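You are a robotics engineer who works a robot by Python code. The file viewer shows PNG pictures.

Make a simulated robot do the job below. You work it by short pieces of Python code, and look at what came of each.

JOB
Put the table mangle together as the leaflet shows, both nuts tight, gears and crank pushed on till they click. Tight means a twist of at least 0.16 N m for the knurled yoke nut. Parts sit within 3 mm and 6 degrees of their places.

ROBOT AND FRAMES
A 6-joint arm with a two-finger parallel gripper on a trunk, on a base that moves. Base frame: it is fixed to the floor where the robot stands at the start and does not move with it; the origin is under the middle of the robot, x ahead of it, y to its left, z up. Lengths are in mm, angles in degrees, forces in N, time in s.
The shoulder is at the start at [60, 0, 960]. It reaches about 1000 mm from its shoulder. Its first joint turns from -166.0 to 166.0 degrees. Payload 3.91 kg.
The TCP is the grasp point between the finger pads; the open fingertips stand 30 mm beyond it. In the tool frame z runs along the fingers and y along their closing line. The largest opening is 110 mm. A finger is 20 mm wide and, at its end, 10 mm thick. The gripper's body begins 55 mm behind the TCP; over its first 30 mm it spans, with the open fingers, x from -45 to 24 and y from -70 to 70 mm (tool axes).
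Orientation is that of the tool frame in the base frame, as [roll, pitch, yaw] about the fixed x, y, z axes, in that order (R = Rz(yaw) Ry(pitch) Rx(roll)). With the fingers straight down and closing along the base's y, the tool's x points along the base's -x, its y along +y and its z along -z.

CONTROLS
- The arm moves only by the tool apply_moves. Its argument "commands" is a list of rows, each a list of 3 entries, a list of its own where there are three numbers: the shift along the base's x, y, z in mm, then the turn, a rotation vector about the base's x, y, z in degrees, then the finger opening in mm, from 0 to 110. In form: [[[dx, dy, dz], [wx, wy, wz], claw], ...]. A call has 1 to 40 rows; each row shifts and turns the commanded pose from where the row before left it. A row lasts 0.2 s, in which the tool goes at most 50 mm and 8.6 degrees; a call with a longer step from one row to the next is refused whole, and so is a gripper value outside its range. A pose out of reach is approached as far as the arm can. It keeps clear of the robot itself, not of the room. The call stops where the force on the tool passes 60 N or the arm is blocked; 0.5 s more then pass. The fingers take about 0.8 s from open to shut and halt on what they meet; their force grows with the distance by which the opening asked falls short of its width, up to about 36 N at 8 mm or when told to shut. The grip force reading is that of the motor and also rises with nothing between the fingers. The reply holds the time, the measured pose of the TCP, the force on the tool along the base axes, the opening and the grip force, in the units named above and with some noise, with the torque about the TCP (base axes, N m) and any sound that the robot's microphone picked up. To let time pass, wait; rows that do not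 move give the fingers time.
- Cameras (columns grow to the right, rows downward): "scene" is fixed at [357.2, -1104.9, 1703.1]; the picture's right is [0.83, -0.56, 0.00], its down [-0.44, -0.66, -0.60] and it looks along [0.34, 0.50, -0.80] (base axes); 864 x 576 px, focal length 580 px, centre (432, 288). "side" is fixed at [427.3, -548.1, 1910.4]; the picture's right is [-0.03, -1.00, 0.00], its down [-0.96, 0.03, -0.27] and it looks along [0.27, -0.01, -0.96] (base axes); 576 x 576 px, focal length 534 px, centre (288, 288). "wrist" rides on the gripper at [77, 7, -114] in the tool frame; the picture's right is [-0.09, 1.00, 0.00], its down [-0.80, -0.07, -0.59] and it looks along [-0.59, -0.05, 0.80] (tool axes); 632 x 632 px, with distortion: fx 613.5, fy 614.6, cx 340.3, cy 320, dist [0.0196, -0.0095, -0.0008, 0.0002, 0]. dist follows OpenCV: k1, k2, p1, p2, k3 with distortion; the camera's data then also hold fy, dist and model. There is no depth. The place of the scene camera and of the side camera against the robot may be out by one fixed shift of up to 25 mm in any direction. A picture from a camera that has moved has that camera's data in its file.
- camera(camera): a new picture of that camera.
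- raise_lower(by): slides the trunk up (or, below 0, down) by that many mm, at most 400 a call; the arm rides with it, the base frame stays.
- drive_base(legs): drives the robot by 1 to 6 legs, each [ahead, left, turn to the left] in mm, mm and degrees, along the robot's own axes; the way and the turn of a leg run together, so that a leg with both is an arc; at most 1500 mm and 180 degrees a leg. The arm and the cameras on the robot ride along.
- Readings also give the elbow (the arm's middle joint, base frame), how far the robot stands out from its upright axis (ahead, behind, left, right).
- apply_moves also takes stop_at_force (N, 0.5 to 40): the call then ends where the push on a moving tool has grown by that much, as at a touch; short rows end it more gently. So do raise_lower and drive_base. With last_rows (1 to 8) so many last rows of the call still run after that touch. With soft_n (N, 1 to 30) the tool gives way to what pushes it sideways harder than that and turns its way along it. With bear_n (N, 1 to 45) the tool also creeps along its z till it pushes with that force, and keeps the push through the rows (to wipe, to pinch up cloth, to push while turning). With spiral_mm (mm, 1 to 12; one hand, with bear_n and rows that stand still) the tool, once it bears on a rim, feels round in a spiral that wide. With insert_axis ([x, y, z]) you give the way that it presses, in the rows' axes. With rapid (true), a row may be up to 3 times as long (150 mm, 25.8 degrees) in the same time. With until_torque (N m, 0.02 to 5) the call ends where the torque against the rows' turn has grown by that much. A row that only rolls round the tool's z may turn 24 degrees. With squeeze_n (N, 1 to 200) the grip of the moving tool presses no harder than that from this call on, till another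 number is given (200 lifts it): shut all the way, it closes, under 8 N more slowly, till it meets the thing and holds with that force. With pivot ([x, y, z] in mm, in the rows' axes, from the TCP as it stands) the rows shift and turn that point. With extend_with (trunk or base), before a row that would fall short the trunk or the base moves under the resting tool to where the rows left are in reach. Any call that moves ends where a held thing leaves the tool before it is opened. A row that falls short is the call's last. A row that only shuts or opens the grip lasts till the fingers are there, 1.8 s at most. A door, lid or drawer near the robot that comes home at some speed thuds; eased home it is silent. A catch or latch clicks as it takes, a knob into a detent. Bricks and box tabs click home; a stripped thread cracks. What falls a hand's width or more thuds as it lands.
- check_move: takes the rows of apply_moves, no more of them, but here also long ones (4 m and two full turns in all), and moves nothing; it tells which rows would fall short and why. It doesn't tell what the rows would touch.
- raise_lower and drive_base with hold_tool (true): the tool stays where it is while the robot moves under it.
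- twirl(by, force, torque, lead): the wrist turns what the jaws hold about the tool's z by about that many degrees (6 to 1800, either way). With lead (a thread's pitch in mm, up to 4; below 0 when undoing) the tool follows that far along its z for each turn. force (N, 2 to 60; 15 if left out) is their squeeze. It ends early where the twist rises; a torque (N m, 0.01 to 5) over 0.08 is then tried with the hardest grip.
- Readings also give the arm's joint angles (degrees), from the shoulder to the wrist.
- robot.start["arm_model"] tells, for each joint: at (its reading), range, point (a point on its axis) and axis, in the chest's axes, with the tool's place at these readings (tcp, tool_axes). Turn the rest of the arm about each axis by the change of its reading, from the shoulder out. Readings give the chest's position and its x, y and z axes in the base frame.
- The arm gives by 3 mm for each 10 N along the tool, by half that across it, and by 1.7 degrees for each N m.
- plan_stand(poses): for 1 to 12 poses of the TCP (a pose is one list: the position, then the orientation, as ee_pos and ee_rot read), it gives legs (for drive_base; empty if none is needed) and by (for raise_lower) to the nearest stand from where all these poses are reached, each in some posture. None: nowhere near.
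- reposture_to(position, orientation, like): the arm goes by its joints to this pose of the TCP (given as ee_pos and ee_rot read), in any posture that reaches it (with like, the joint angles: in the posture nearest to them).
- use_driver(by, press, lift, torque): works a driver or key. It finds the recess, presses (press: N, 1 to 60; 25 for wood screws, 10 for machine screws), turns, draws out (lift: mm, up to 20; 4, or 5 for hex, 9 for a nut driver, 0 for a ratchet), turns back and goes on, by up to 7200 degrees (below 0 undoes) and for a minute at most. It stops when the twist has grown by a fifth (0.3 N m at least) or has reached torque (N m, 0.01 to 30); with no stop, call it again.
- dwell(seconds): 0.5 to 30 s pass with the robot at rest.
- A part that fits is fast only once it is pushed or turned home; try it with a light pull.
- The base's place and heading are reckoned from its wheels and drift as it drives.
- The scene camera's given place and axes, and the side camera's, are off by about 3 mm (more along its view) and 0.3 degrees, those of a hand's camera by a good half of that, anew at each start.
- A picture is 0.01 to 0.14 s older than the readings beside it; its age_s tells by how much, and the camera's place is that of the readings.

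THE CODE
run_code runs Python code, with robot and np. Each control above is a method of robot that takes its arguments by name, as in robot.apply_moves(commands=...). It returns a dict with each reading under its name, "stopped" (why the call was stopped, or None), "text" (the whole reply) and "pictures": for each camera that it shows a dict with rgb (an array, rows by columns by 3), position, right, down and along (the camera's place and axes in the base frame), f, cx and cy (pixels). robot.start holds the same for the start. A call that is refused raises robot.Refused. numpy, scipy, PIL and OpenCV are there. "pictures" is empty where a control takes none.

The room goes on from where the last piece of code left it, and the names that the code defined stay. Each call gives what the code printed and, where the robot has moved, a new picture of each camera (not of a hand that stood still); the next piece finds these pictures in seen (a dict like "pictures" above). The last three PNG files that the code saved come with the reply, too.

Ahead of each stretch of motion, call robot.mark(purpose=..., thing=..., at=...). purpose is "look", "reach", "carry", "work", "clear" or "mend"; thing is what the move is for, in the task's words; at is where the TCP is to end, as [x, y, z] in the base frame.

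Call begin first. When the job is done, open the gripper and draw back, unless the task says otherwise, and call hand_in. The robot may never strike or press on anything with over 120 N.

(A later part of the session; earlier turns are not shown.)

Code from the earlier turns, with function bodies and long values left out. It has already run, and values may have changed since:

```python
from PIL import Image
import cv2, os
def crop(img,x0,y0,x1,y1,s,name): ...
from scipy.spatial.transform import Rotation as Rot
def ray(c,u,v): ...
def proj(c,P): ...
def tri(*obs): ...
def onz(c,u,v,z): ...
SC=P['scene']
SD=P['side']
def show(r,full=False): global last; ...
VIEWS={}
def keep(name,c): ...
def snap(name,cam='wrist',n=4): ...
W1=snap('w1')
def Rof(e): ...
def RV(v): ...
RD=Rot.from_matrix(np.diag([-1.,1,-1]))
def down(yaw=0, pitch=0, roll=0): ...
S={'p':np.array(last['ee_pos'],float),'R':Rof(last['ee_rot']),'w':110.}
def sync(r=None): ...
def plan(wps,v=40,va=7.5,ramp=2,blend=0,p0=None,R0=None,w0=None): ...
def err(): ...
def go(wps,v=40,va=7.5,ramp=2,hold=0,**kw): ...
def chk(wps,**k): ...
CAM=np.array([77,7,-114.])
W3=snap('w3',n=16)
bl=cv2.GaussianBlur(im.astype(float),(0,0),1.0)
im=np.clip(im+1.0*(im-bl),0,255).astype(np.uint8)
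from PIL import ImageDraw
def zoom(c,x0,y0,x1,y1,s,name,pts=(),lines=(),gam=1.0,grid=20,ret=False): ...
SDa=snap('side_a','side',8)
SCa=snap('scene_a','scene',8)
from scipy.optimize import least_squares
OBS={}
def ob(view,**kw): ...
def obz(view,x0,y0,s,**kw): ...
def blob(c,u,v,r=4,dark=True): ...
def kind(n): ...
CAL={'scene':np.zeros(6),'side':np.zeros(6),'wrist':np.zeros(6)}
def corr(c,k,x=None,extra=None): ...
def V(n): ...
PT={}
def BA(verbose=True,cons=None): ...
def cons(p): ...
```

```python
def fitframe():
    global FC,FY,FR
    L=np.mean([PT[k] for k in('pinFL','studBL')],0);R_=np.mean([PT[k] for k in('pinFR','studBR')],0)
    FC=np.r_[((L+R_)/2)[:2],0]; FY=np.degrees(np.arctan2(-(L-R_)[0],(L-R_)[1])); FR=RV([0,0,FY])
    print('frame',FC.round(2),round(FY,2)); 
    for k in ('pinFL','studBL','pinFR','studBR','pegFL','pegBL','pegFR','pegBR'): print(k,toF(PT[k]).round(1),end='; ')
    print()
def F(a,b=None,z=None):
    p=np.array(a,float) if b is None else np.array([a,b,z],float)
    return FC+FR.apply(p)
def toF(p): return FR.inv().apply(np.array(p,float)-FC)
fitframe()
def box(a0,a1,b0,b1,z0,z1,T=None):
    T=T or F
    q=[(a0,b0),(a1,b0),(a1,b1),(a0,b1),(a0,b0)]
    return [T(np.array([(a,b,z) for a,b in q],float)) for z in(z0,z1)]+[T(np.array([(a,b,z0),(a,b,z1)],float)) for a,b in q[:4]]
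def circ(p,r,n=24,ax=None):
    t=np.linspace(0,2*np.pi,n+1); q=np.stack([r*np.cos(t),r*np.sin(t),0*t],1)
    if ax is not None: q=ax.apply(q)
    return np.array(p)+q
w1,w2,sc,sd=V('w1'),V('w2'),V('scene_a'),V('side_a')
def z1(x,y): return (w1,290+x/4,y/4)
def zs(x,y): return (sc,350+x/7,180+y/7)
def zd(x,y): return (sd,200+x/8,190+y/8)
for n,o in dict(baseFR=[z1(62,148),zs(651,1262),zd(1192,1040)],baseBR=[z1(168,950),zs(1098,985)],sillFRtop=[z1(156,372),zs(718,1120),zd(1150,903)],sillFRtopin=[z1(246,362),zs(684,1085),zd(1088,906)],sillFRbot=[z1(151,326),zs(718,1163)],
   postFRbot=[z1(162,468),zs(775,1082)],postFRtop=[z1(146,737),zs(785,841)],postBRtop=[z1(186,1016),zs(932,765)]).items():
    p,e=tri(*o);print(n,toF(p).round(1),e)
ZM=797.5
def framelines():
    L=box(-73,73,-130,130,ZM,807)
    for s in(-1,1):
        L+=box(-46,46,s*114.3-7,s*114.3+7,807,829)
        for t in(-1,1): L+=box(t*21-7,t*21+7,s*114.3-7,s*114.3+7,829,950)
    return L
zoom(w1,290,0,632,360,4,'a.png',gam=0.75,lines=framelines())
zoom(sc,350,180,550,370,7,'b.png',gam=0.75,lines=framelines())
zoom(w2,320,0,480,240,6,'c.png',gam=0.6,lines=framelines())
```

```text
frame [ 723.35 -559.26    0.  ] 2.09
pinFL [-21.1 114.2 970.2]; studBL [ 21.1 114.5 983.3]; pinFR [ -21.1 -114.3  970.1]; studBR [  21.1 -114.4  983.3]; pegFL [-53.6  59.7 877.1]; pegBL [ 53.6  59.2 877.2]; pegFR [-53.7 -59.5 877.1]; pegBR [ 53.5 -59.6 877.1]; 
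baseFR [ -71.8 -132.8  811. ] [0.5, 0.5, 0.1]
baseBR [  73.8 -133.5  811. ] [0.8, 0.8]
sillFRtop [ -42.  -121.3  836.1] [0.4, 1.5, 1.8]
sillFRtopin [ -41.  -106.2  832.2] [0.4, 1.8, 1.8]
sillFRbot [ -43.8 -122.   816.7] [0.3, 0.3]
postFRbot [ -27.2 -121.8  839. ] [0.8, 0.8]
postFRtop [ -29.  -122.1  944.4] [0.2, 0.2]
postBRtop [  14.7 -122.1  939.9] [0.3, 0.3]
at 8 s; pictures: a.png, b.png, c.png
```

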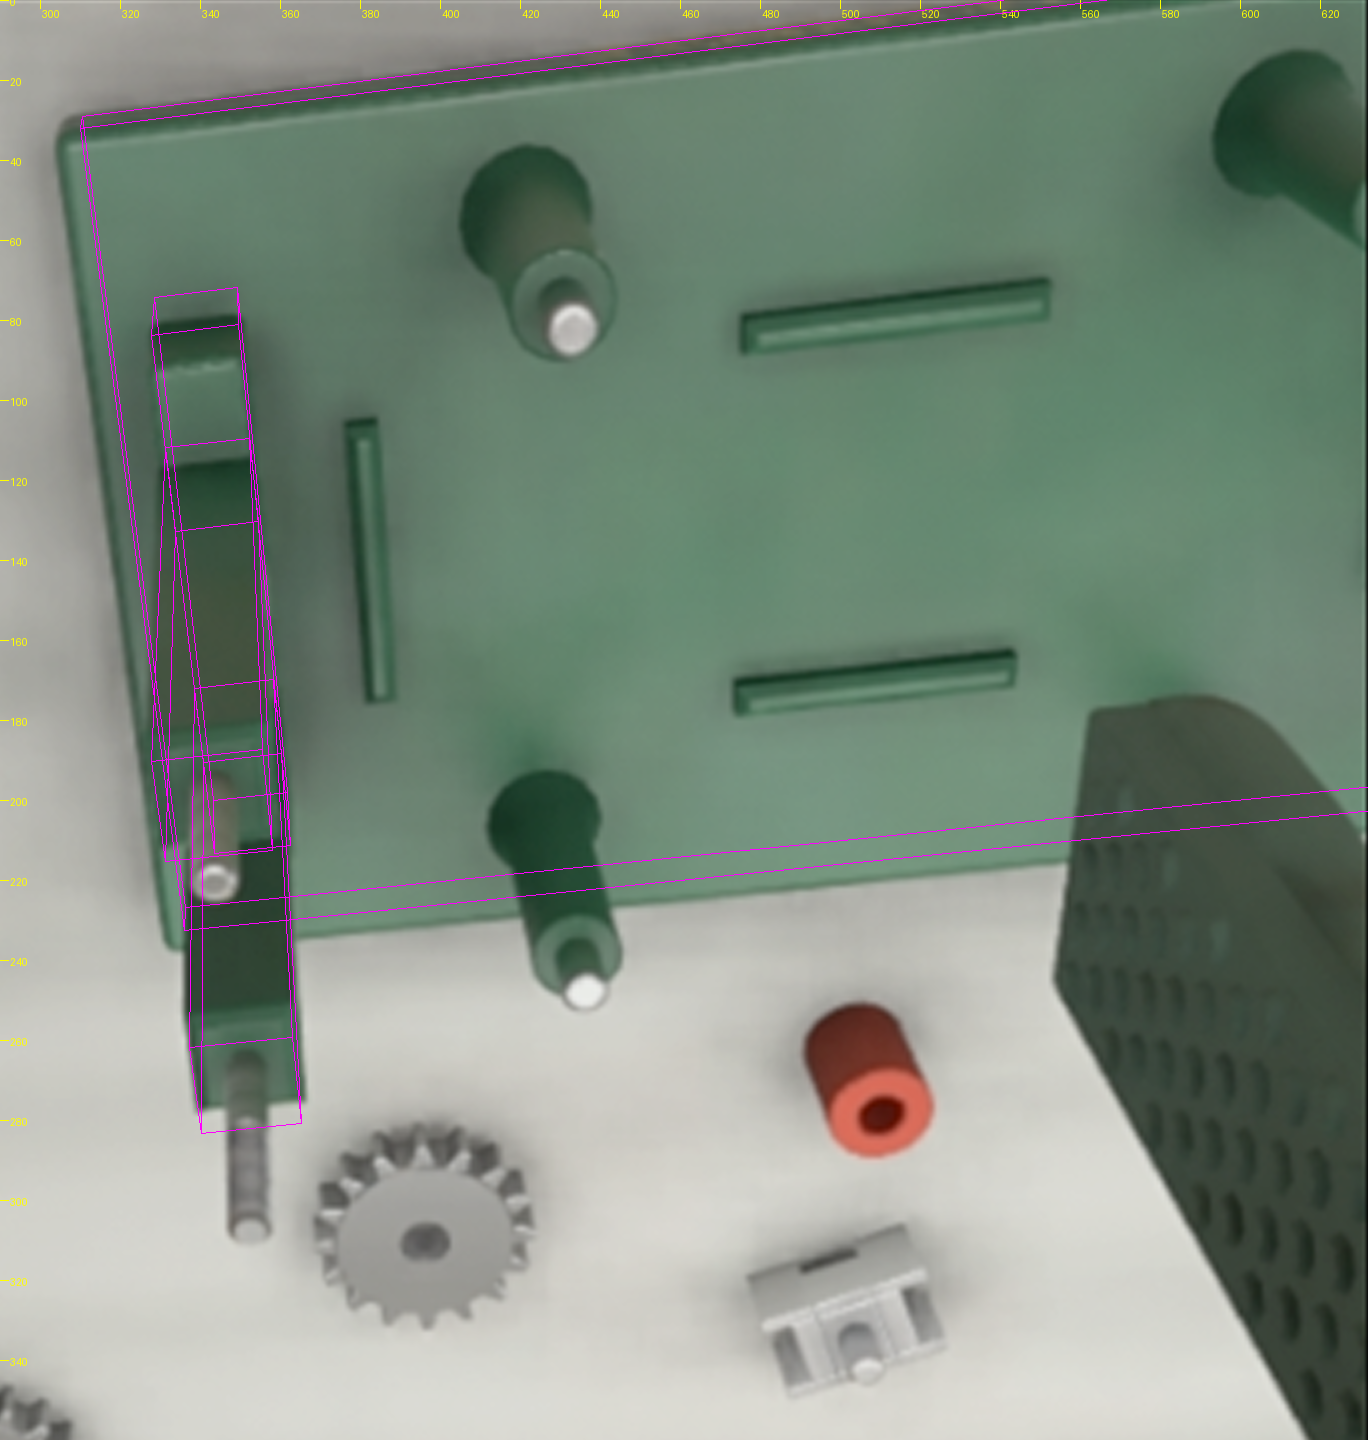

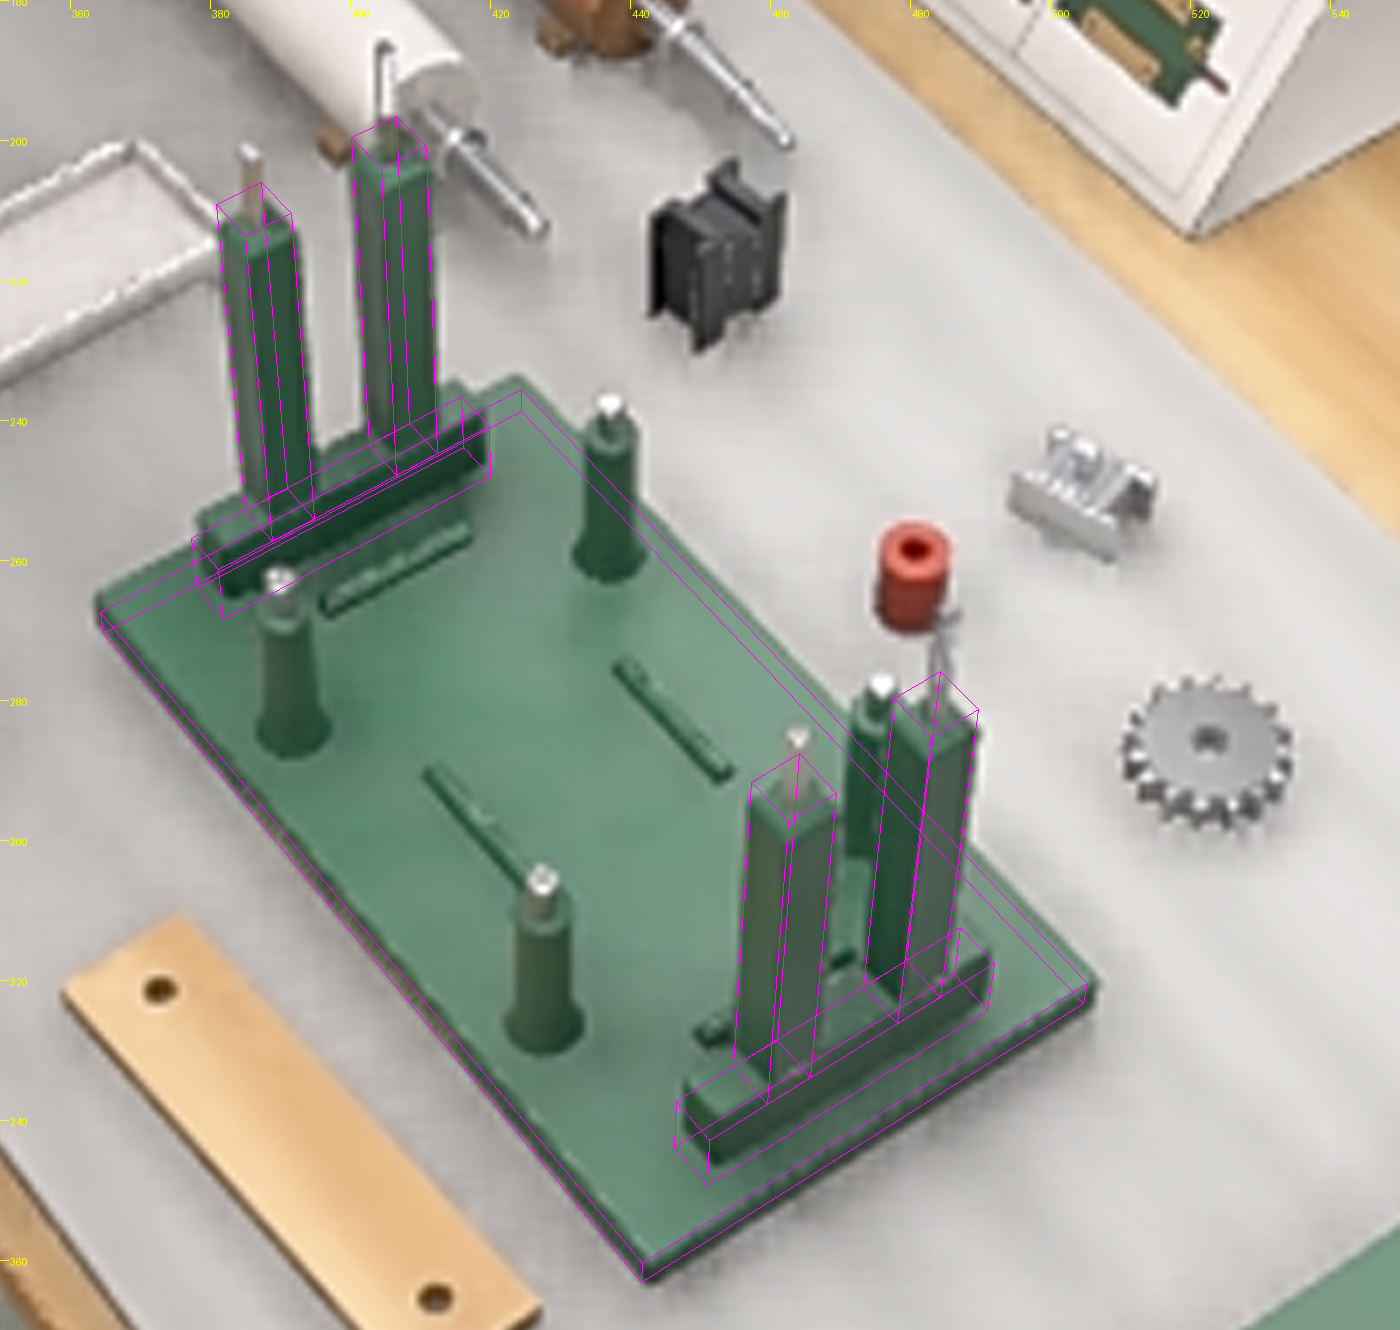

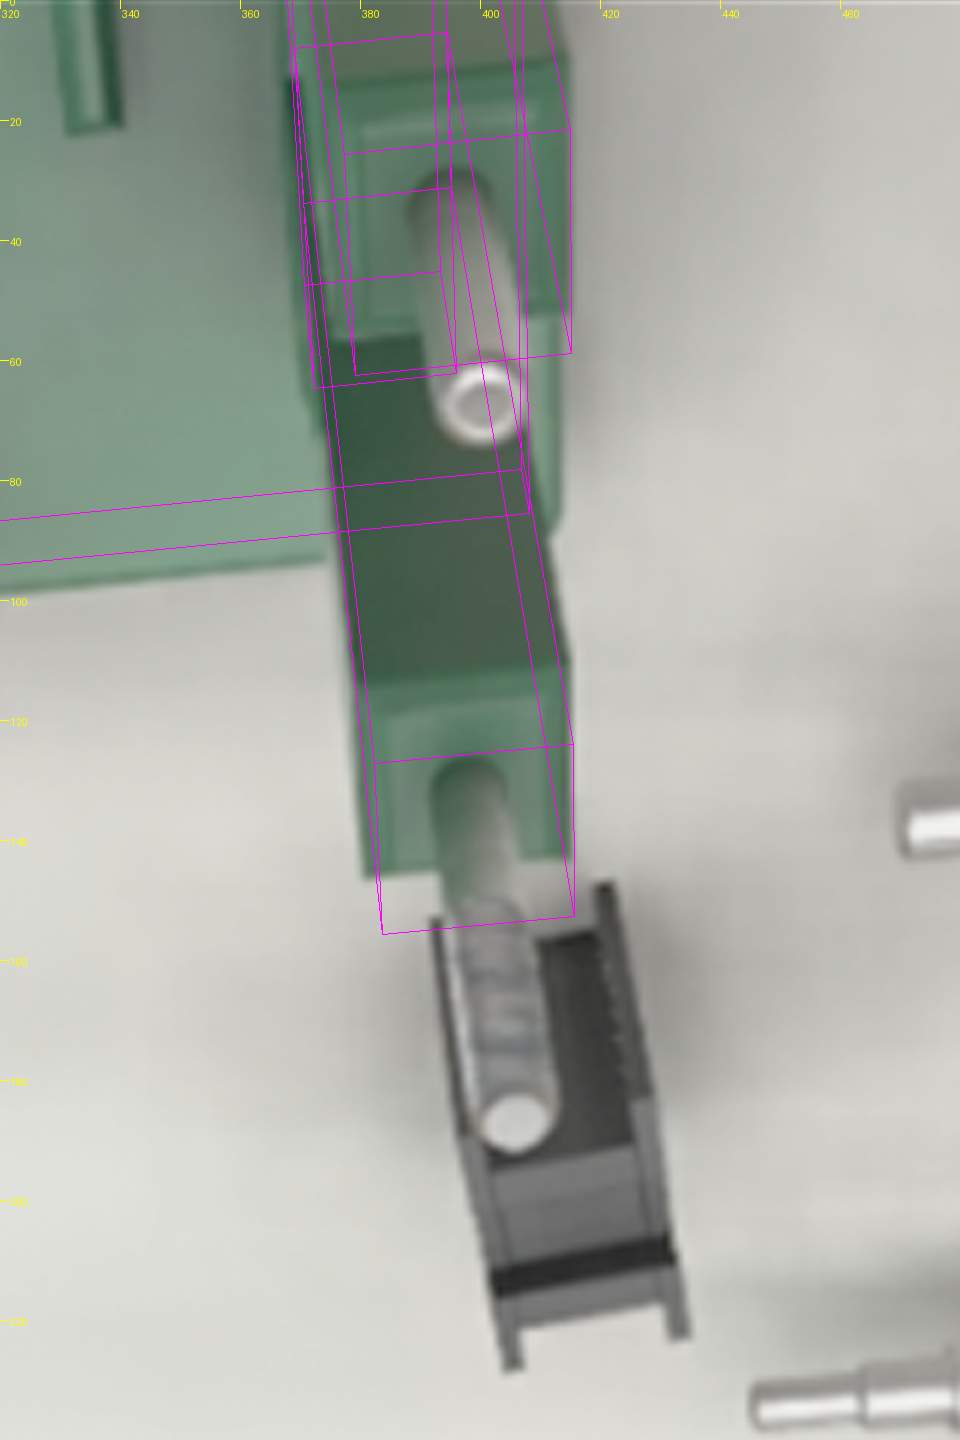

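```python
AM=robot.start['arm_model']
JI=[0,1,3,4,5,6]
Jp=np.array(AM['point'])[JI];Ja=np.array(AM['axis'])[JI];Ja/=np.linalg.norm(Ja,axis=1)[:,None];J0=np.array(AM['at'])[JI];JR=np.array(AM['range'])[JI]
T0p=np.array(AM['tcp']);T0R=Rot.from_matrix(np.array(AM['tool_axes']).T)
def rod(a,t):
    K=np.array([[0,-a[2],a[1]],[a[2],0,-a[0]],[-a[1],a[0],0]]);return np.eye(3)+np.sin(t)*K+(1-np.cos(t))*K@K
def fk(q,chest=None,pts=False):
    chest=chest or (np.array(last['chest position']),np.array(last['chest axes']).T)
    R=chest[1].copy();t=np.array(chest[0],float);Pj=[]
    for p,a,d in zip(Jp,Ja,np.radians(np.array(q)-J0)):
        Pj.append(R@p+t); Q=rod(a,d); t=t+R@(p-Q@p); R=R@Q
    out=(R@T0p+t,R@T0R.as_matrix())
    return out+(np.array(Pj),) if pts else out
def qnow(): return np.array(last['joint angles'])[JI]
def ik(p,R,q0,chest=None):
    Rm=R.as_matrix()
    def f(q):
        a,B=fk(q,chest); return np.r_[a-p,Rot.from_matrix(B@Rm.T).as_rotvec()*300]
    s=least_squares(f,q0,method='lm'); return s.x,np.linalg.norm(s.fun)
def chest_at(x=None,y=None,z=None,h=None):
    c=np.array(last['chest position'],float)
    for i,v in enumerate((x,y,z)):
        if v is not None:c[i]=v
    return (c,np.array(last['chest axes']).T if h is None else RV([0,0,h]).as_matrix())
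def sim(wps,q0=None,chest=None,p0=None,R0=None,allrows=False):
    q=qnow() if q0 is None else np.array(q0,float); p=S['p'] if p0 is None else np.array(p0,float); R=S['R'] if R0 is None else R0
    for wp in wps:
        rows,end=plan([wp],v=20,va=4,ramp=1,p0=p,R0=R); Q=[q]; bad=0
        for r in rows:
            p=p+r[0];R=RV(r[1])*R; q,e=ik(p,R,q,chest);Q.append(q);bad=max(bad,e)
        Q=np.array(Q); lim=((Q<JR[:,0])|(Q>JR[:,1])).any(0)
        Pj=fk(q,chest,True)[2]
        print(p.round(),'q',q.round(),'min|J5|',abs(Q[:,4]).min().round(),'maxstep',abs(np.diff(Q,axis=0)).max().round(),'LIM' if lim.any() else '',np.where(lim)[0] if lim.any() else '','ERR %.0f'%bad if bad>1 else '','wrist',Pj[4].round(),'elbow',Pj[2].round())
    return q
print(fk(qnow())[0],last['ee_pos'])
s0,c0=V('side0'),V('scene0')
def tile(ims,name,cols=None):
    cols=cols or len(ims); w=max(i.width for i in ims);h=max(i.height for i in ims);rows=-(-len(ims)//cols)
    T=Image.new('RGB',(w*cols,h*rows))
    for k,i in enumerate(ims): T.paste(i,((k%cols)*w,(k//cols)*h))
    T.save(name)
def around(c,P_,half,size=400,**k):
    u,v=proj(c,P_); x0,y0=int(round(u-half)),int(round(v-half)); return zoom(c,x0,y0,x0+2*half,y0+2*half,size/(2*half),None,ret=True,**{'grid':10,**k})
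blk={'br1':(233,363),'br2':(481,234),'bk1':(220,229),'bk2':(497,309),'si2':(438,191)}
BP={k:onz(sd,*v,812) for k,v in blk.items()};print(BP)
tile([around(sd,BP[k],18,360,gam=.7) for k in BP]+[around(sc,BP[k],22,360,gam=.7) for k in BP],'a.png',5)
```

```text
[ 735.3632112  -275.41584182 1055.34266087] [737.4, -275.5, 1054.5]
{'br1': array([ 572.9, -451.2,  812. ]), 'br2': array([ 840.8, -995.8,  812. ]), 'bk1': array([ 867.9, -423. ,  812. ]), 'bk2': array([  671.3, -1008.4,   812. ]), 'si2': array([ 946.3, -912. ,  812. ])}
at 8 s; pictures: a.png
```

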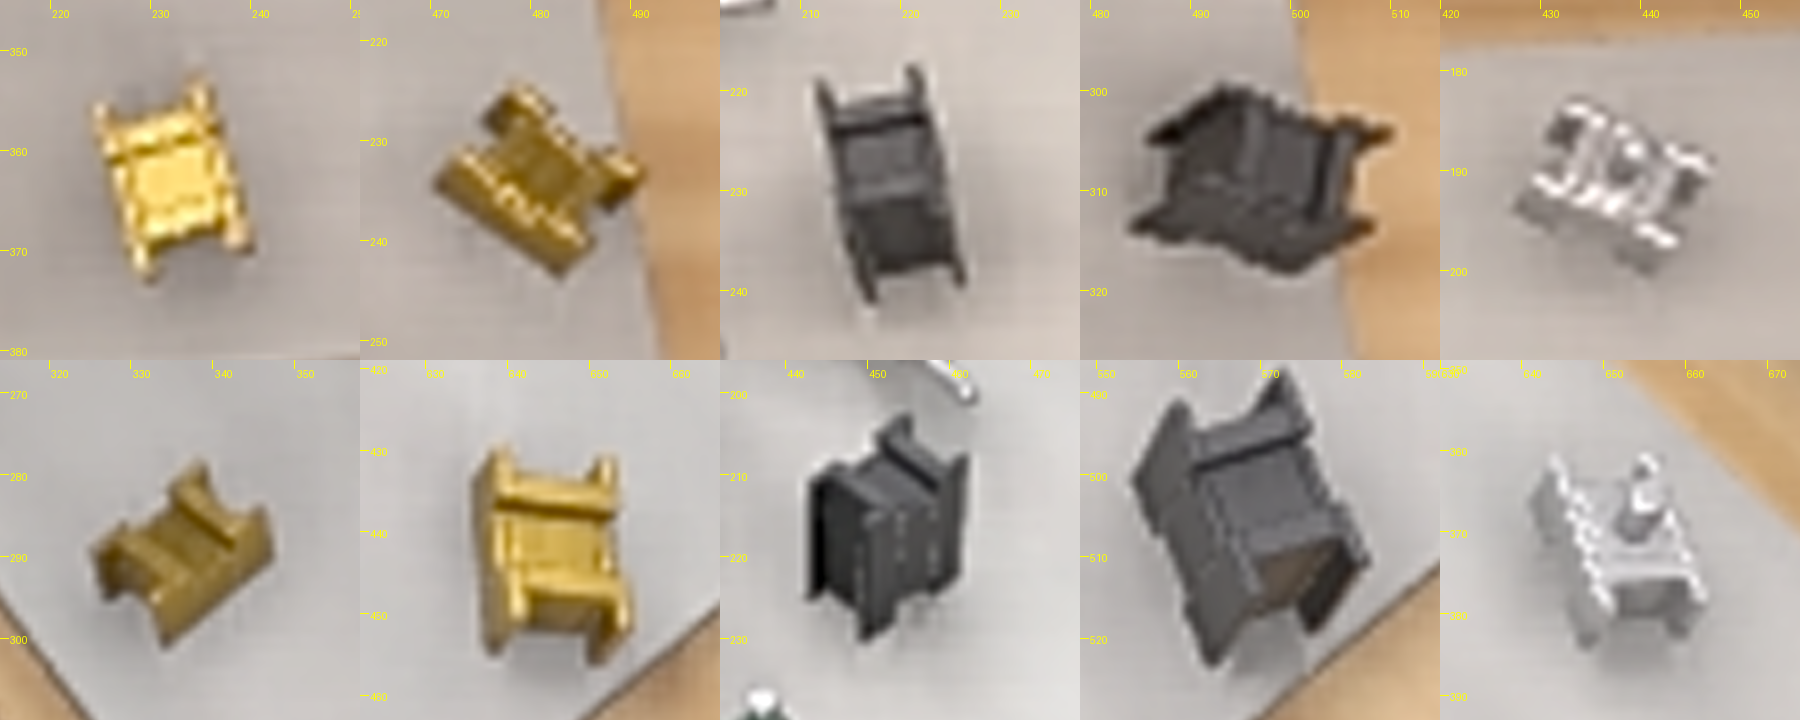

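```python
from scipy.optimize import minimize
def bx(a0,a1,b0,b1,z0,z1): return np.array([(a,b,z) for a in(a0,a1) for b in(b0,b1) for z in(z0,z1)],float)
def block_parts(H,L=38,Wd=23,Lb=26,t=3.3,g=13,gd=5,gb=0,pin=0):
    ps=[]
    for s in(-1,1):
        ps.append(bx(s*g/2,s*Lb/2,-Wd/2,Wd/2,0,H))
        for u in(-1,1): ps.append(bx(s*g/2,s*L/2,u*(Wd/2-t),u*Wd/2,0,H))
    ps.append(bx(-g/2,g/2,-Wd/2,Wd/2,gb,H-gd))
    if pin: ps.append(np.r_[circ([0,0,H],3.2,10),circ([0,0,H+pin],3.2,10)])
    return ps
def sil(c,parts,x0,y0,w,h,ss=6):
    m=np.zeros((h*ss,w*ss),np.uint8)
    for p in parts:
        q=(proj(c,p)-[x0-.5,y0-.5])*ss-.5
        cv2.fillConvexPoly(m,cv2.convexHull((q*16).round().astype(np.int32)),255,cv2.LINE_8,4)
    return cv2.resize(m.astype(np.float32)/255,(w,h),interpolation=cv2.INTER_AREA)
def soft(c,kindm):
    a=c['rgb'].astype(np.float32)
    if kindm=='brass': return np.clip(((a[...,0]-a[...,2])/(a[...,0]+10)-0.16)/0.35,0,1)
    if kindm=='black': return np.clip((175-a.mean(2))/85,0,1)
    if kindm=='red': return np.clip(((a[...,0]-a[...,1])/(a[...,0]+10)-0.1)/0.35,0,1)
def place(parts,p,yaw): return [RV([0,0,yaw]).apply(q)+p for q in parts]
def fitsil(views,partsf,x0,steps,kindm,half=25,masks=None):
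    D=[]
    for i,c in enumerate(views):
        q=proj(c,np.concatenate(partsf(x0))); a=np.maximum(q.min(0).astype(int)-8,0); b=np.minimum(q.max(0).astype(int)+9,c['rgb'].shape[1::-1])
        m=(soft(c,kindm) if masks is None else masks[i])[a[1]:b[1],a[0]:b[0]]; D.append((c,a,b-a,m))
    def cost(x):
        ps=partsf(x); return sum(((cv2.GaussianBlur(sil(c,ps,*a,*wh),(0,0),0.6)-m)**2).sum() for c,a,wh,m in D)
    x=np.array(x0,float)
    for k in (1,.5):
        s=minimize(cost,x,method='Nelder-Mead',options=dict(initial_simplex=np.vstack([x,x+np.diag(steps)*k]),xatol=.02,fatol=.01,maxfev=1500)); x=s.x
    return x,s.fun
BL={}
for k,y,H,m in (('br1',13,18,'brass'),('br2',58,18,'brass'),('bk1',10,40,'black'),('bk2',85,40,'black')):
    x,cst=fitsil([sd,sc],lambda x:place(block_parts(x[3],L=x[4],Wd=x[5],gb=5 if m=='black' else 0),[x[0],x[1],ZM],x[2]),[*BP[k][:2],y,H,38,23],[3,3,5,3,2,2],m)
    BL[k]=x; print(k,x.round(1),round(cst,1))
def edges(parts):
    L=[]
    for p in parts:
        if len(p)==8: L+=[p[[0,2,6,4,0]],p[[1,3,7,5,1]]]+[p[[i,i+1]] for i in(0,2,4,6)]
        else: L+=[p[:len(p)//2],p[len(p)//2:]]
    return L
ims=[around(c,BP[k],h,360,gam=.7,lines=edges(place(block_parts(x[3],L=x[4],Wd=x[5]),[x[0],x[1],ZM],x[2]))) for c,h in((sd,18),(sc,22)) for k,x in BL.items()]
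tile(ims,'a.png',4)
tile([zoom(s0,130,270,200,370,8,None,ret=True),zoom(c0,290,185,400,265,8,None,ret=True)],'b.png')
```

```text
br1 [ 574.4 -448.8   14.9   14.4   33.8   24.2] 53.6
br2 [ 843.7 -997.7   49.6   16.7   34.3   22.9] 376.6
bk1 [ 863.1 -422.7   10.    42.9   35.9   23.3] 120.3
bk2 [  668.1 -1009.1    72.4    44.1    45.7    23.3] 352.2
at 8 s; pictures: a.png, b.png
```

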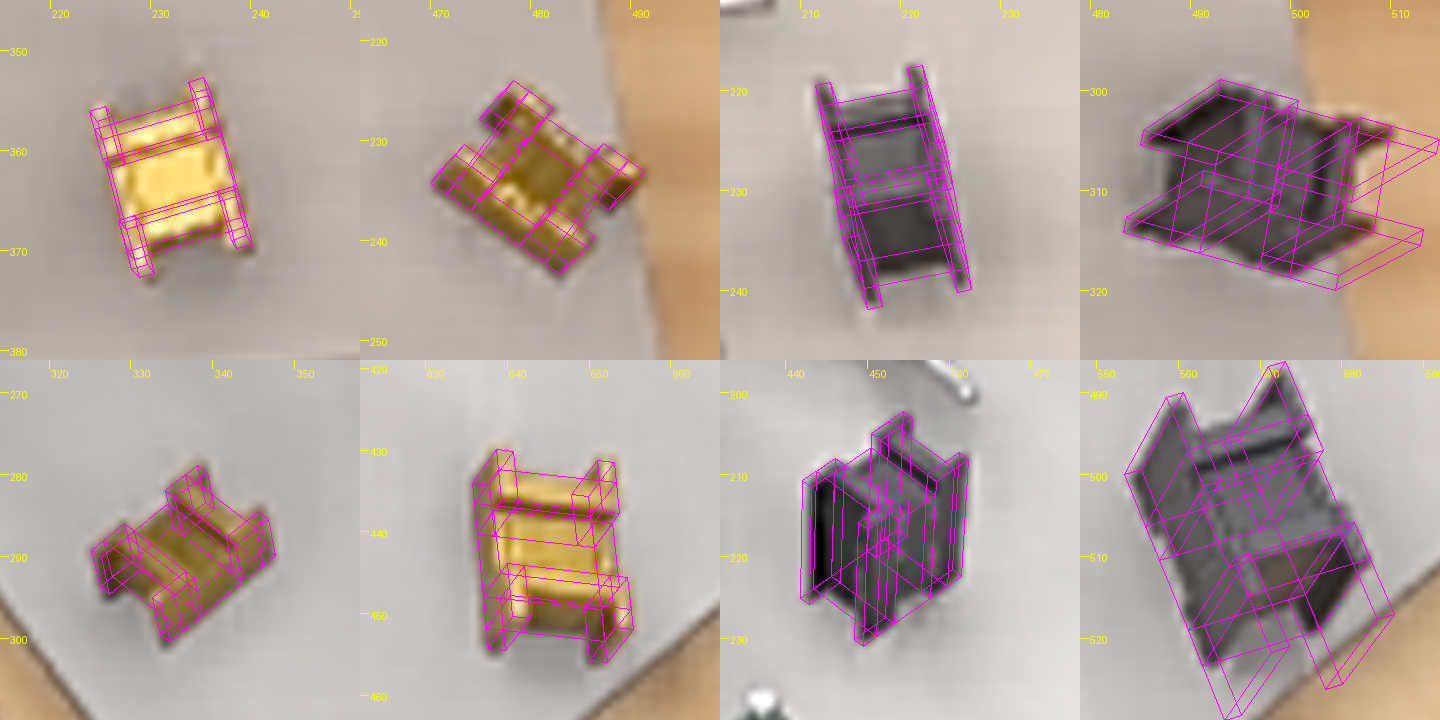

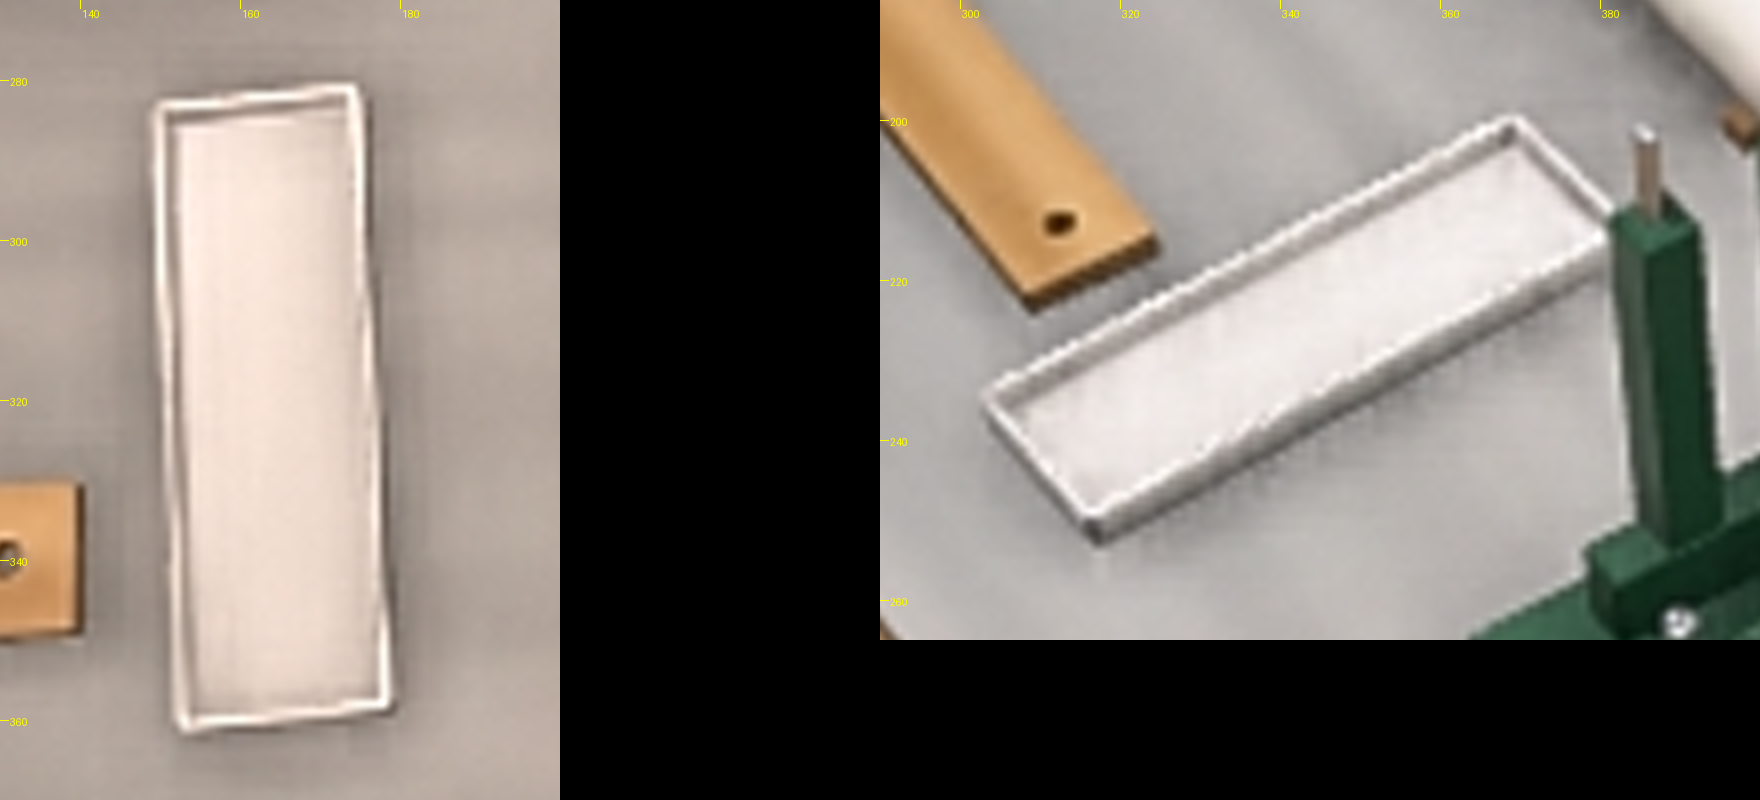

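```python
def a_(x,y): return (s0,130+x/8,270+y/8)
def b_(x,y): return (c0,290+(x-880)/8,185+y/8)
cs=[tri(a_(160,106),b_(1514,122)),tri(a_(181,725),b_(988,403)),tri(a_(386,703),b_(1094,513))]
print(cs)
zt=np.mean([c[0][2] for c in cs])
TC=np.array([onz(*a_(*p),zt) for p in((160,106),(181,725),(386,703),(353,91))]);print(TC)
tray_c=TC.mean(0); d=TC[0]+TC[3]-TC[1]-TC[2]; tray_y=np.degrees(np.arctan2(d[1],d[0])); print(tray_c,tray_y,np.linalg.norm(d)/2,np.linalg.norm(TC[0]+TC[1]-TC[2]-TC[3])/2)
for n,p in dict(rib_f=(283+0,0),).items(): pass
for uv in [(290+755/4,340/4),(290+1045/4,303/4),(290+748/4,702/4),(290+1008/4,672/4),(290+364/4,440/4),(290+380/4,697/4)]: print(toF(onz(w1,*uv,817)).round(1))
def tcp_for(tip,R): return np.array(tip,float)-R.apply([0,0,30])
for ch in [chest_at(),chest_at(z=700),chest_at(x=50),chest_at(x=50,z=750)]:
    print('chest',ch[0])
    for name,yo,pt in(('cam below',0,53),('cam above',180,-38),('cam above',-180,-38)):
        print(name)
        R1=down(15+yo,pt);R2=down(FY+yo,pt)
        q,e=ik(np.array([600,-450,1000]),down(0),[-20,10,90,0,90,20],ch)
        sim([([600,-450,1000],down(yo/2,0),0),(tcp_for([574,-449,806],R1),R1,0),(tcp_for(F(0,114,995),R2),R2,0),(tcp_for(F(0,114,845),R2),R2,0)],q0=q,chest=ch,p0=[600,-450,1000],R0=down(0))
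```

```text
[(array([ 748.8, -273. ,  806.6]), [0.8, 0.8]), (array([ 583.8, -284.3,  803. ]), [0.0, 0.0]), (array([ 587.8, -338.3,  808.5]), [0.5, 0.5])]
[[ 749.8 -273.   806. ]
 [ 583.4 -285.1  806. ]
 [ 587.6 -337.7  806. ]
 [ 752.6 -324.5  806. ]]
[ 668.35  -305.075  806.   ] 4.365651372558246 166.1821666124257 52.16754259115527
[-30.7 -22.9 817. ]
[-31.1  24.  817. ]
[ 32.9 -22.7 817. ]
[ 32.4  23.5 817. ]
[-21.7 -88.3 817. ]
[ 24.5 -88.7 817. ]
chest [ 199.8 -555.6  959.7]
cam below
[ 600. -450. 1000.] q [-27.  12. 101.   0.  67.  28.] min|J5| 67.0 maxstep 0.0    wrist [ 600. -450. 1205.] elbow [ 293. -537. 1391.]
[ 551. -455.  824.] q [   3.   50.  147. -195.   69.  175.] min|J5| 1.0 maxstep 95.0 LIM [3 5] ERR 13 wrist [ 393. -498.  948.] elbow [ 558. -567. 1273.]
[ 695. -446. 1013.] q [ -11.   11.  124. -133.   11.  139.] min|J5| 10.0 maxstep 19.0 LIM [3 5]  wrist [ 532. -452. 1136.] elbow [ 292. -548. 1391.]
[ 695. -446.  863.] q [  -7.   35.  126. -172.   34.  177.] min|J5| 11.0 maxstep 14.0 LIM [3 5]  wrist [ 532. -452.  987.] elbow [ 464. -526. 1340.]
cam above
[ 600. -450. 1000.] q [-27.  12. 101.   0.  67. -62.] min|J5| 67.0 maxstep 4.0    wrist [ 600. -450. 1205.] elbow [ 293. -537. 1391.]
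[ 556. -454.  830.] q [  -2.   30.  138. -198.   26.    6.] min|J5| 9.0 maxstep 24.0 LIM [3]  wrist [ 434. -486.  991.] elbow [ 429. -548. 1358.]
[ 701. -446. 1019.] q [  -7.   10.  106. -187.  -26.   10.] min|J5| 0.0 maxstep 28.0 LIM [3] ERR 10 wrist [ 575. -451. 1180.] elbow [ 288. -551. 1392.]
[ 701. -446.  869.] q [ -10.   28.  109. -228.   -7.   55.] min|J5| 7.0 maxstep 15.0 LIM [3]  wrist [ 575. -451. 1030.] elbow [ 416. -525. 1362.]
cam above
[ 600. -450. 1000.] q [-27.  12. 101.   0.  67. 118.] min|J5| 67.0 maxstep 4.0    wrist [ 600. -450. 1205.] elbow [ 293. -537. 1391.]
[ 556. -454.  830.] q [-37.  29. 135.  37. -23. 164.] min|J5| 0.0 maxstep 36.0 LIM [5] ERR 13 wrist [ 434. -486.  991.] elbow [ 387. -456. 1361.]
[ 701. -446. 1019.] q [ -7.  10. 106. 173. -26.  10.] min|J5| 0.0 maxstep 69.0 LIM [3] ERR 10 wrist [ 575. -451. 1180.] elbow [ 288. -551. 1392.]
[ 701. -446.  869.] q [-10.  28. 109. 132.  -7.  55.] min|J5| 7.0 maxstep 15.0 LIM [3]  wrist [ 575. -451. 1030.] elbow [ 416. -525. 1362.]
chest [ 199.8 -555.6  700. ]
cam below
[ 600. -450. 1000.] q [-27.   6.  65.   0. 109.  28.] min|J5| 109.0 maxstep 0.0    wrist [ 600. -450. 1205.] elbow [ 254. -557. 1133.]
[ 551. -455.  824.] q [-39. -20. 133. -51.  25.  63.] min|J5| 25.0 maxstep 11.0    wrist [ 393. -498.  947.] elbow [ 111. -677. 1088.]
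[ 695. -446. 1013.] q [-31.  -3.  89. -31.  50.  40.] min|J5| 25.0 maxstep 4.0    wrist [ 532. -452. 1136.] elbow [ 196. -594. 1127.]
[ 695. -446.  863.] q [-28.   1. 113. -54.  26.  67.] min|J5| 26.0 maxstep 6.0    wrist [ 532. -452.  986.] elbow [ 223. -574. 1131.]
cam above
[ 600. -450. 1000.] q [-27.   6.  65.   0. 109. -62.] min|J5| 109.0 maxstep 4.0    wrist [ 600. -450. 1205.] elbow [ 254. -557. 1133.]
[ 556. -454.  830.] q [ -39.  -16.  119.  -22.   43. -143.] min|J5| 43.0 maxstep 4.0    wrist [ 434. -486.  991.] elbow [ 132. -661. 1100.]
[ 701. -446. 1019.] q [ -28.    2.   75.  -17.   69. -152.] min|J5| 43.0 maxstep 4.0    wrist [ 574. -451. 1180.] elbow [ 231. -570. 1132.]
[ 701. -446.  869.] q [ -28.    4.   99.  -23.   45. -142.] min|J5| 45.0 maxstep 3.0    wrist [ 574. -451. 1030.] elbow [ 242. -564. 1133.]
cam above
[ 600. -450. 1000.] q [-27.   6.  65.   0. 109. 118.] min|J5| 109.0 maxstep 4.0    wrist [ 600. -450. 1205.] elbow [ 254. -557. 1133.]
[ 556. -454.  830.] q [-39. -16. 119. -22.  43. 217.] min|J5| 43.0 maxstep 9.0 LIM [5]  wrist [ 434. -486.  991.] elbow [ 132. -661. 1100.]
[ 701. -446. 1019.] q [-28.   2.  75. -17.  69. 208.] min|J5| 43.0 maxstep 4.0 LIM [5]  wrist [ 574. -451. 1180.] elbow [ 231. -570. 1132.]
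[ 701. -446.  869.] q [-28.   4.  99. -23.  45. 218.] min|J5| 45.0 maxstep 3.0 LIM [5]  wrist [ 574. -451. 1030.] elbow [ 242. -564. 1133.]
chest [  50.  -555.6  959.7]
cam below
[ 600. -450. 1000.] q [-19.  29.  78.   0.  73.  19.] min|J5| 73.0 maxstep 0.0    wrist [ 600. -450. 1205.] elbow [ 268. -498. 1359.]
[ 551. -455.  824.] q [ -24.   42.  123. -348.  -39.  356.] min|J5| 1.0 maxstep 97.0 LIM [3 5] ERR 23 wrist [ 393. -498.  947.] elbow [ 340. -451. 1312.]
[ 695. -446. 1013.] q [  -5.   26.   92. -197.   -9.  198.] min|J5| 0.0 maxstep 53.0 LIM [3 5] ERR 2 wrist [ 532. -452. 1137.] elbow [ 254. -541. 1368.]
[ 695. -446.  863.] q [ -17.   42.   92. -295.  -13.  305.] min|J5| 6.0 maxstep 17.0 LIM [3 5]  wrist [ 532. -452.  986.] elbow [ 347. -480. 1314.]
cam above
[ 600. -450. 1000.] q [-19.  29.  78.   0.  73. -71.] min|J5| 73.0 maxstep 4.0    wrist [ 600. -450. 1205.] elbow [ 268. -498. 1359.]
[ 556. -454.  830.] q [ -20.   35.  112. -321.   -6.  146.] min|J5| 0.0 maxstep 88.0 LIM [3] ERR 12 wrist [ 434. -486.  991.] elbow [ 301. -482. 1341.]
[ 701. -446. 1019.] q [  -4.   28.   84. -543.  -30.  365.] min|J5| 0.0 maxstep 145.0 LIM [3 5] ERR 23 wrist [ 575. -451. 1180.] elbow [ 266. -541. 1363.]
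[ 701. -446.  869.] q [  -4.   41.   91. -550.  -10.  372.] min|J5| 10.0 maxstep 3.0 LIM [3 5]  wrist [ 575. -451. 1030.] elbow [ 354. -533. 1316.]
cam above
[ 600. -450. 1000.] q [-19.  29.  78.   0.  73. 109.] min|J5| 73.0 maxstep 4.0    wrist [ 600. -450. 1205.] elbow [ 268. -498. 1359.]
[ 556. -454.  830.] q [-20.  35. 112.  39.  -6. 146.] min|J5| 1.0 maxstep 20.0 LIM [5] ERR 4 wrist [ 434. -486.  991.] elbow [ 301. -482. 1341.]
[ 701. -446. 1019.] q [  -4.   28.   84. -183.  -30.  365.] min|J5| 0.0 maxstep 145.0 LIM [3 5] ERR 23 wrist [ 575. -451. 1180.] elbow [ 266. -541. 1363.]
[ 701. -446.  869.] q [  -4.   41.   91. -190.  -10.  372.] min|J5| 10.0 maxstep 3.0 LIM [3 5]  wrist [ 575. -451. 1030.] elbow [ 354. -533. 1316.]
chest [  50.  -555.6  750. ]
cam below
[ 600. -450. 1000.] q [-19.  25.  50.   0. 105.  19.] min|J5| 105.0 maxstep 0.0    wrist [ 600. -450. 1205.] elbow [ 238. -509. 1161.]
[ 551. -455.  824.] q [-16.   8. 121. -57.   0.  58.] min|J5| 0.0 maxstep 19.0   ERR 15 wrist [ 399. -504.  960.] elbow [ 118. -552. 1183.]
[ 695. -446. 1013.] q [-21.  16.  77. -25.  38.  32.] min|J5| 0.0 maxstep 26.0   ERR 8 wrist [ 532. -452. 1136.] elbow [ 176. -528. 1177.]
[ 695. -446.  863.] q [-17.  23.  98. -61.  14.  70.] min|J5| 14.0 maxstep 10.0    wrist [ 532. -452.  986.] elbow [ 225. -517. 1166.]
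cam above
[ 600. -450. 1000.] q [-19.  25.  50.   0. 105. -71.] min|J5| 105.0 maxstep 4.0    wrist [ 600. -450. 1205.] elbow [ 238. -509. 1161.]
[ 556. -454.  830.] q [ -22.    9.  107.  -11.   27. -164.] min|J5| 27.0 maxstep 6.0    wrist [ 434. -486.  991.] elbow [ 126. -547. 1183.]
[ 701. -446. 1019.] q [ -20.   21.   61.  -13.   61. -159.] min|J5| 27.0 maxstep 5.0    wrist [ 574. -451. 1180.] elbow [ 213. -516. 1169.]
[ 701. -446.  869.] q [ -20.   25.   82.  -18.   38. -151.] min|J5| 38.0 maxstep 3.0    wrist [ 574. -451. 1030.] elbow [ 237. -508. 1161.]
cam above
[ 600. -450. 1000.] q [-19.  25.  50.   0. 105. 109.] min|J5| 105.0 maxstep 4.0    wrist [ 600. -450. 1205.] elbow [ 238. -509. 1161.]
[ 556. -454.  830.] q [-22.   9. 107. -11.  27. 196.] min|J5| 27.0 maxstep 8.0 LIM [5]  wrist [ 434. -486.  991.] elbow [ 126. -547. 1183.]
[ 701. -446. 1019.] q [-20.  21.  61. -13.  61. 201.] min|J5| 27.0 maxstep 5.0 LIM [5]  wrist [ 574. -451. 1180.] elbow [ 213. -516. 1169.]
[ 701. -446.  869.] q [-20.  25.  82. -18.  38. 209.] min|J5| 38.0 maxstep 3.0 LIM [5]  wrist [ 574. -451. 1030.] elbow [ 237. -508. 1161.]
at 8 s; pictures: none, as the robot has not moved
```

```python
def Tl(p,R): return lambda q: np.array(p)+R.apply(q)
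T=Tl(last['ee_pos'],Rof(last['ee_rot']))
gl=box(-45,24,-70,70,-85,-55,T)+box(-10,10,55,65,-55,30,T)+box(-10,10,-65,-55,-55,30,T)
cp=[T(CAM)]
tile([zoom(sc,220,20,400,150,5,None,ret=True,gam=.55),zoom(sc,220,20,400,150,5,None,ret=True,gam=.55,lines=gl,pts=cp),zoom(sd,40,220,180,340,5.4,None,ret=True,gam=.55),zoom(sd,40,220,180,340,5.4,None,ret=True,gam=.55,lines=gl,pts=cp)],'a.png',2)
T=Tl([443.6,-119.7,1121.0],RD)
gl=box(-45,24,-70,70,-85,-55,T)+box(-10,10,55,65,-55,30,T)+box(-10,10,-65,-55,-55,30,T)
tile([zoom(c0,40,0,200,130,5.5,None,ret=True,gam=.55),zoom(c0,40,0,200,130,5.5,None,ret=True,gam=.55,lines=gl,pts=[T(CAM)])],'b.png')
print(os.listdir('pics')[:20])
```

```text
['024_wrist.json', '001_scene.png', '053_scene.png', '040_side.png', '054_scene.json', '029_wrist.png', '022_scene.json', '034_wrist.json', '016_wrist.json', '007_wrist.png', '032_wrist.json', '041_side.png', '033_wrist.json', '005_wrist.json', '047_scene.json', '009_scene.png', '020_wrist.png', '042_side.png', '009_side.png', '000_scene.png']
at 8 s; pictures: a.png, b.png
```

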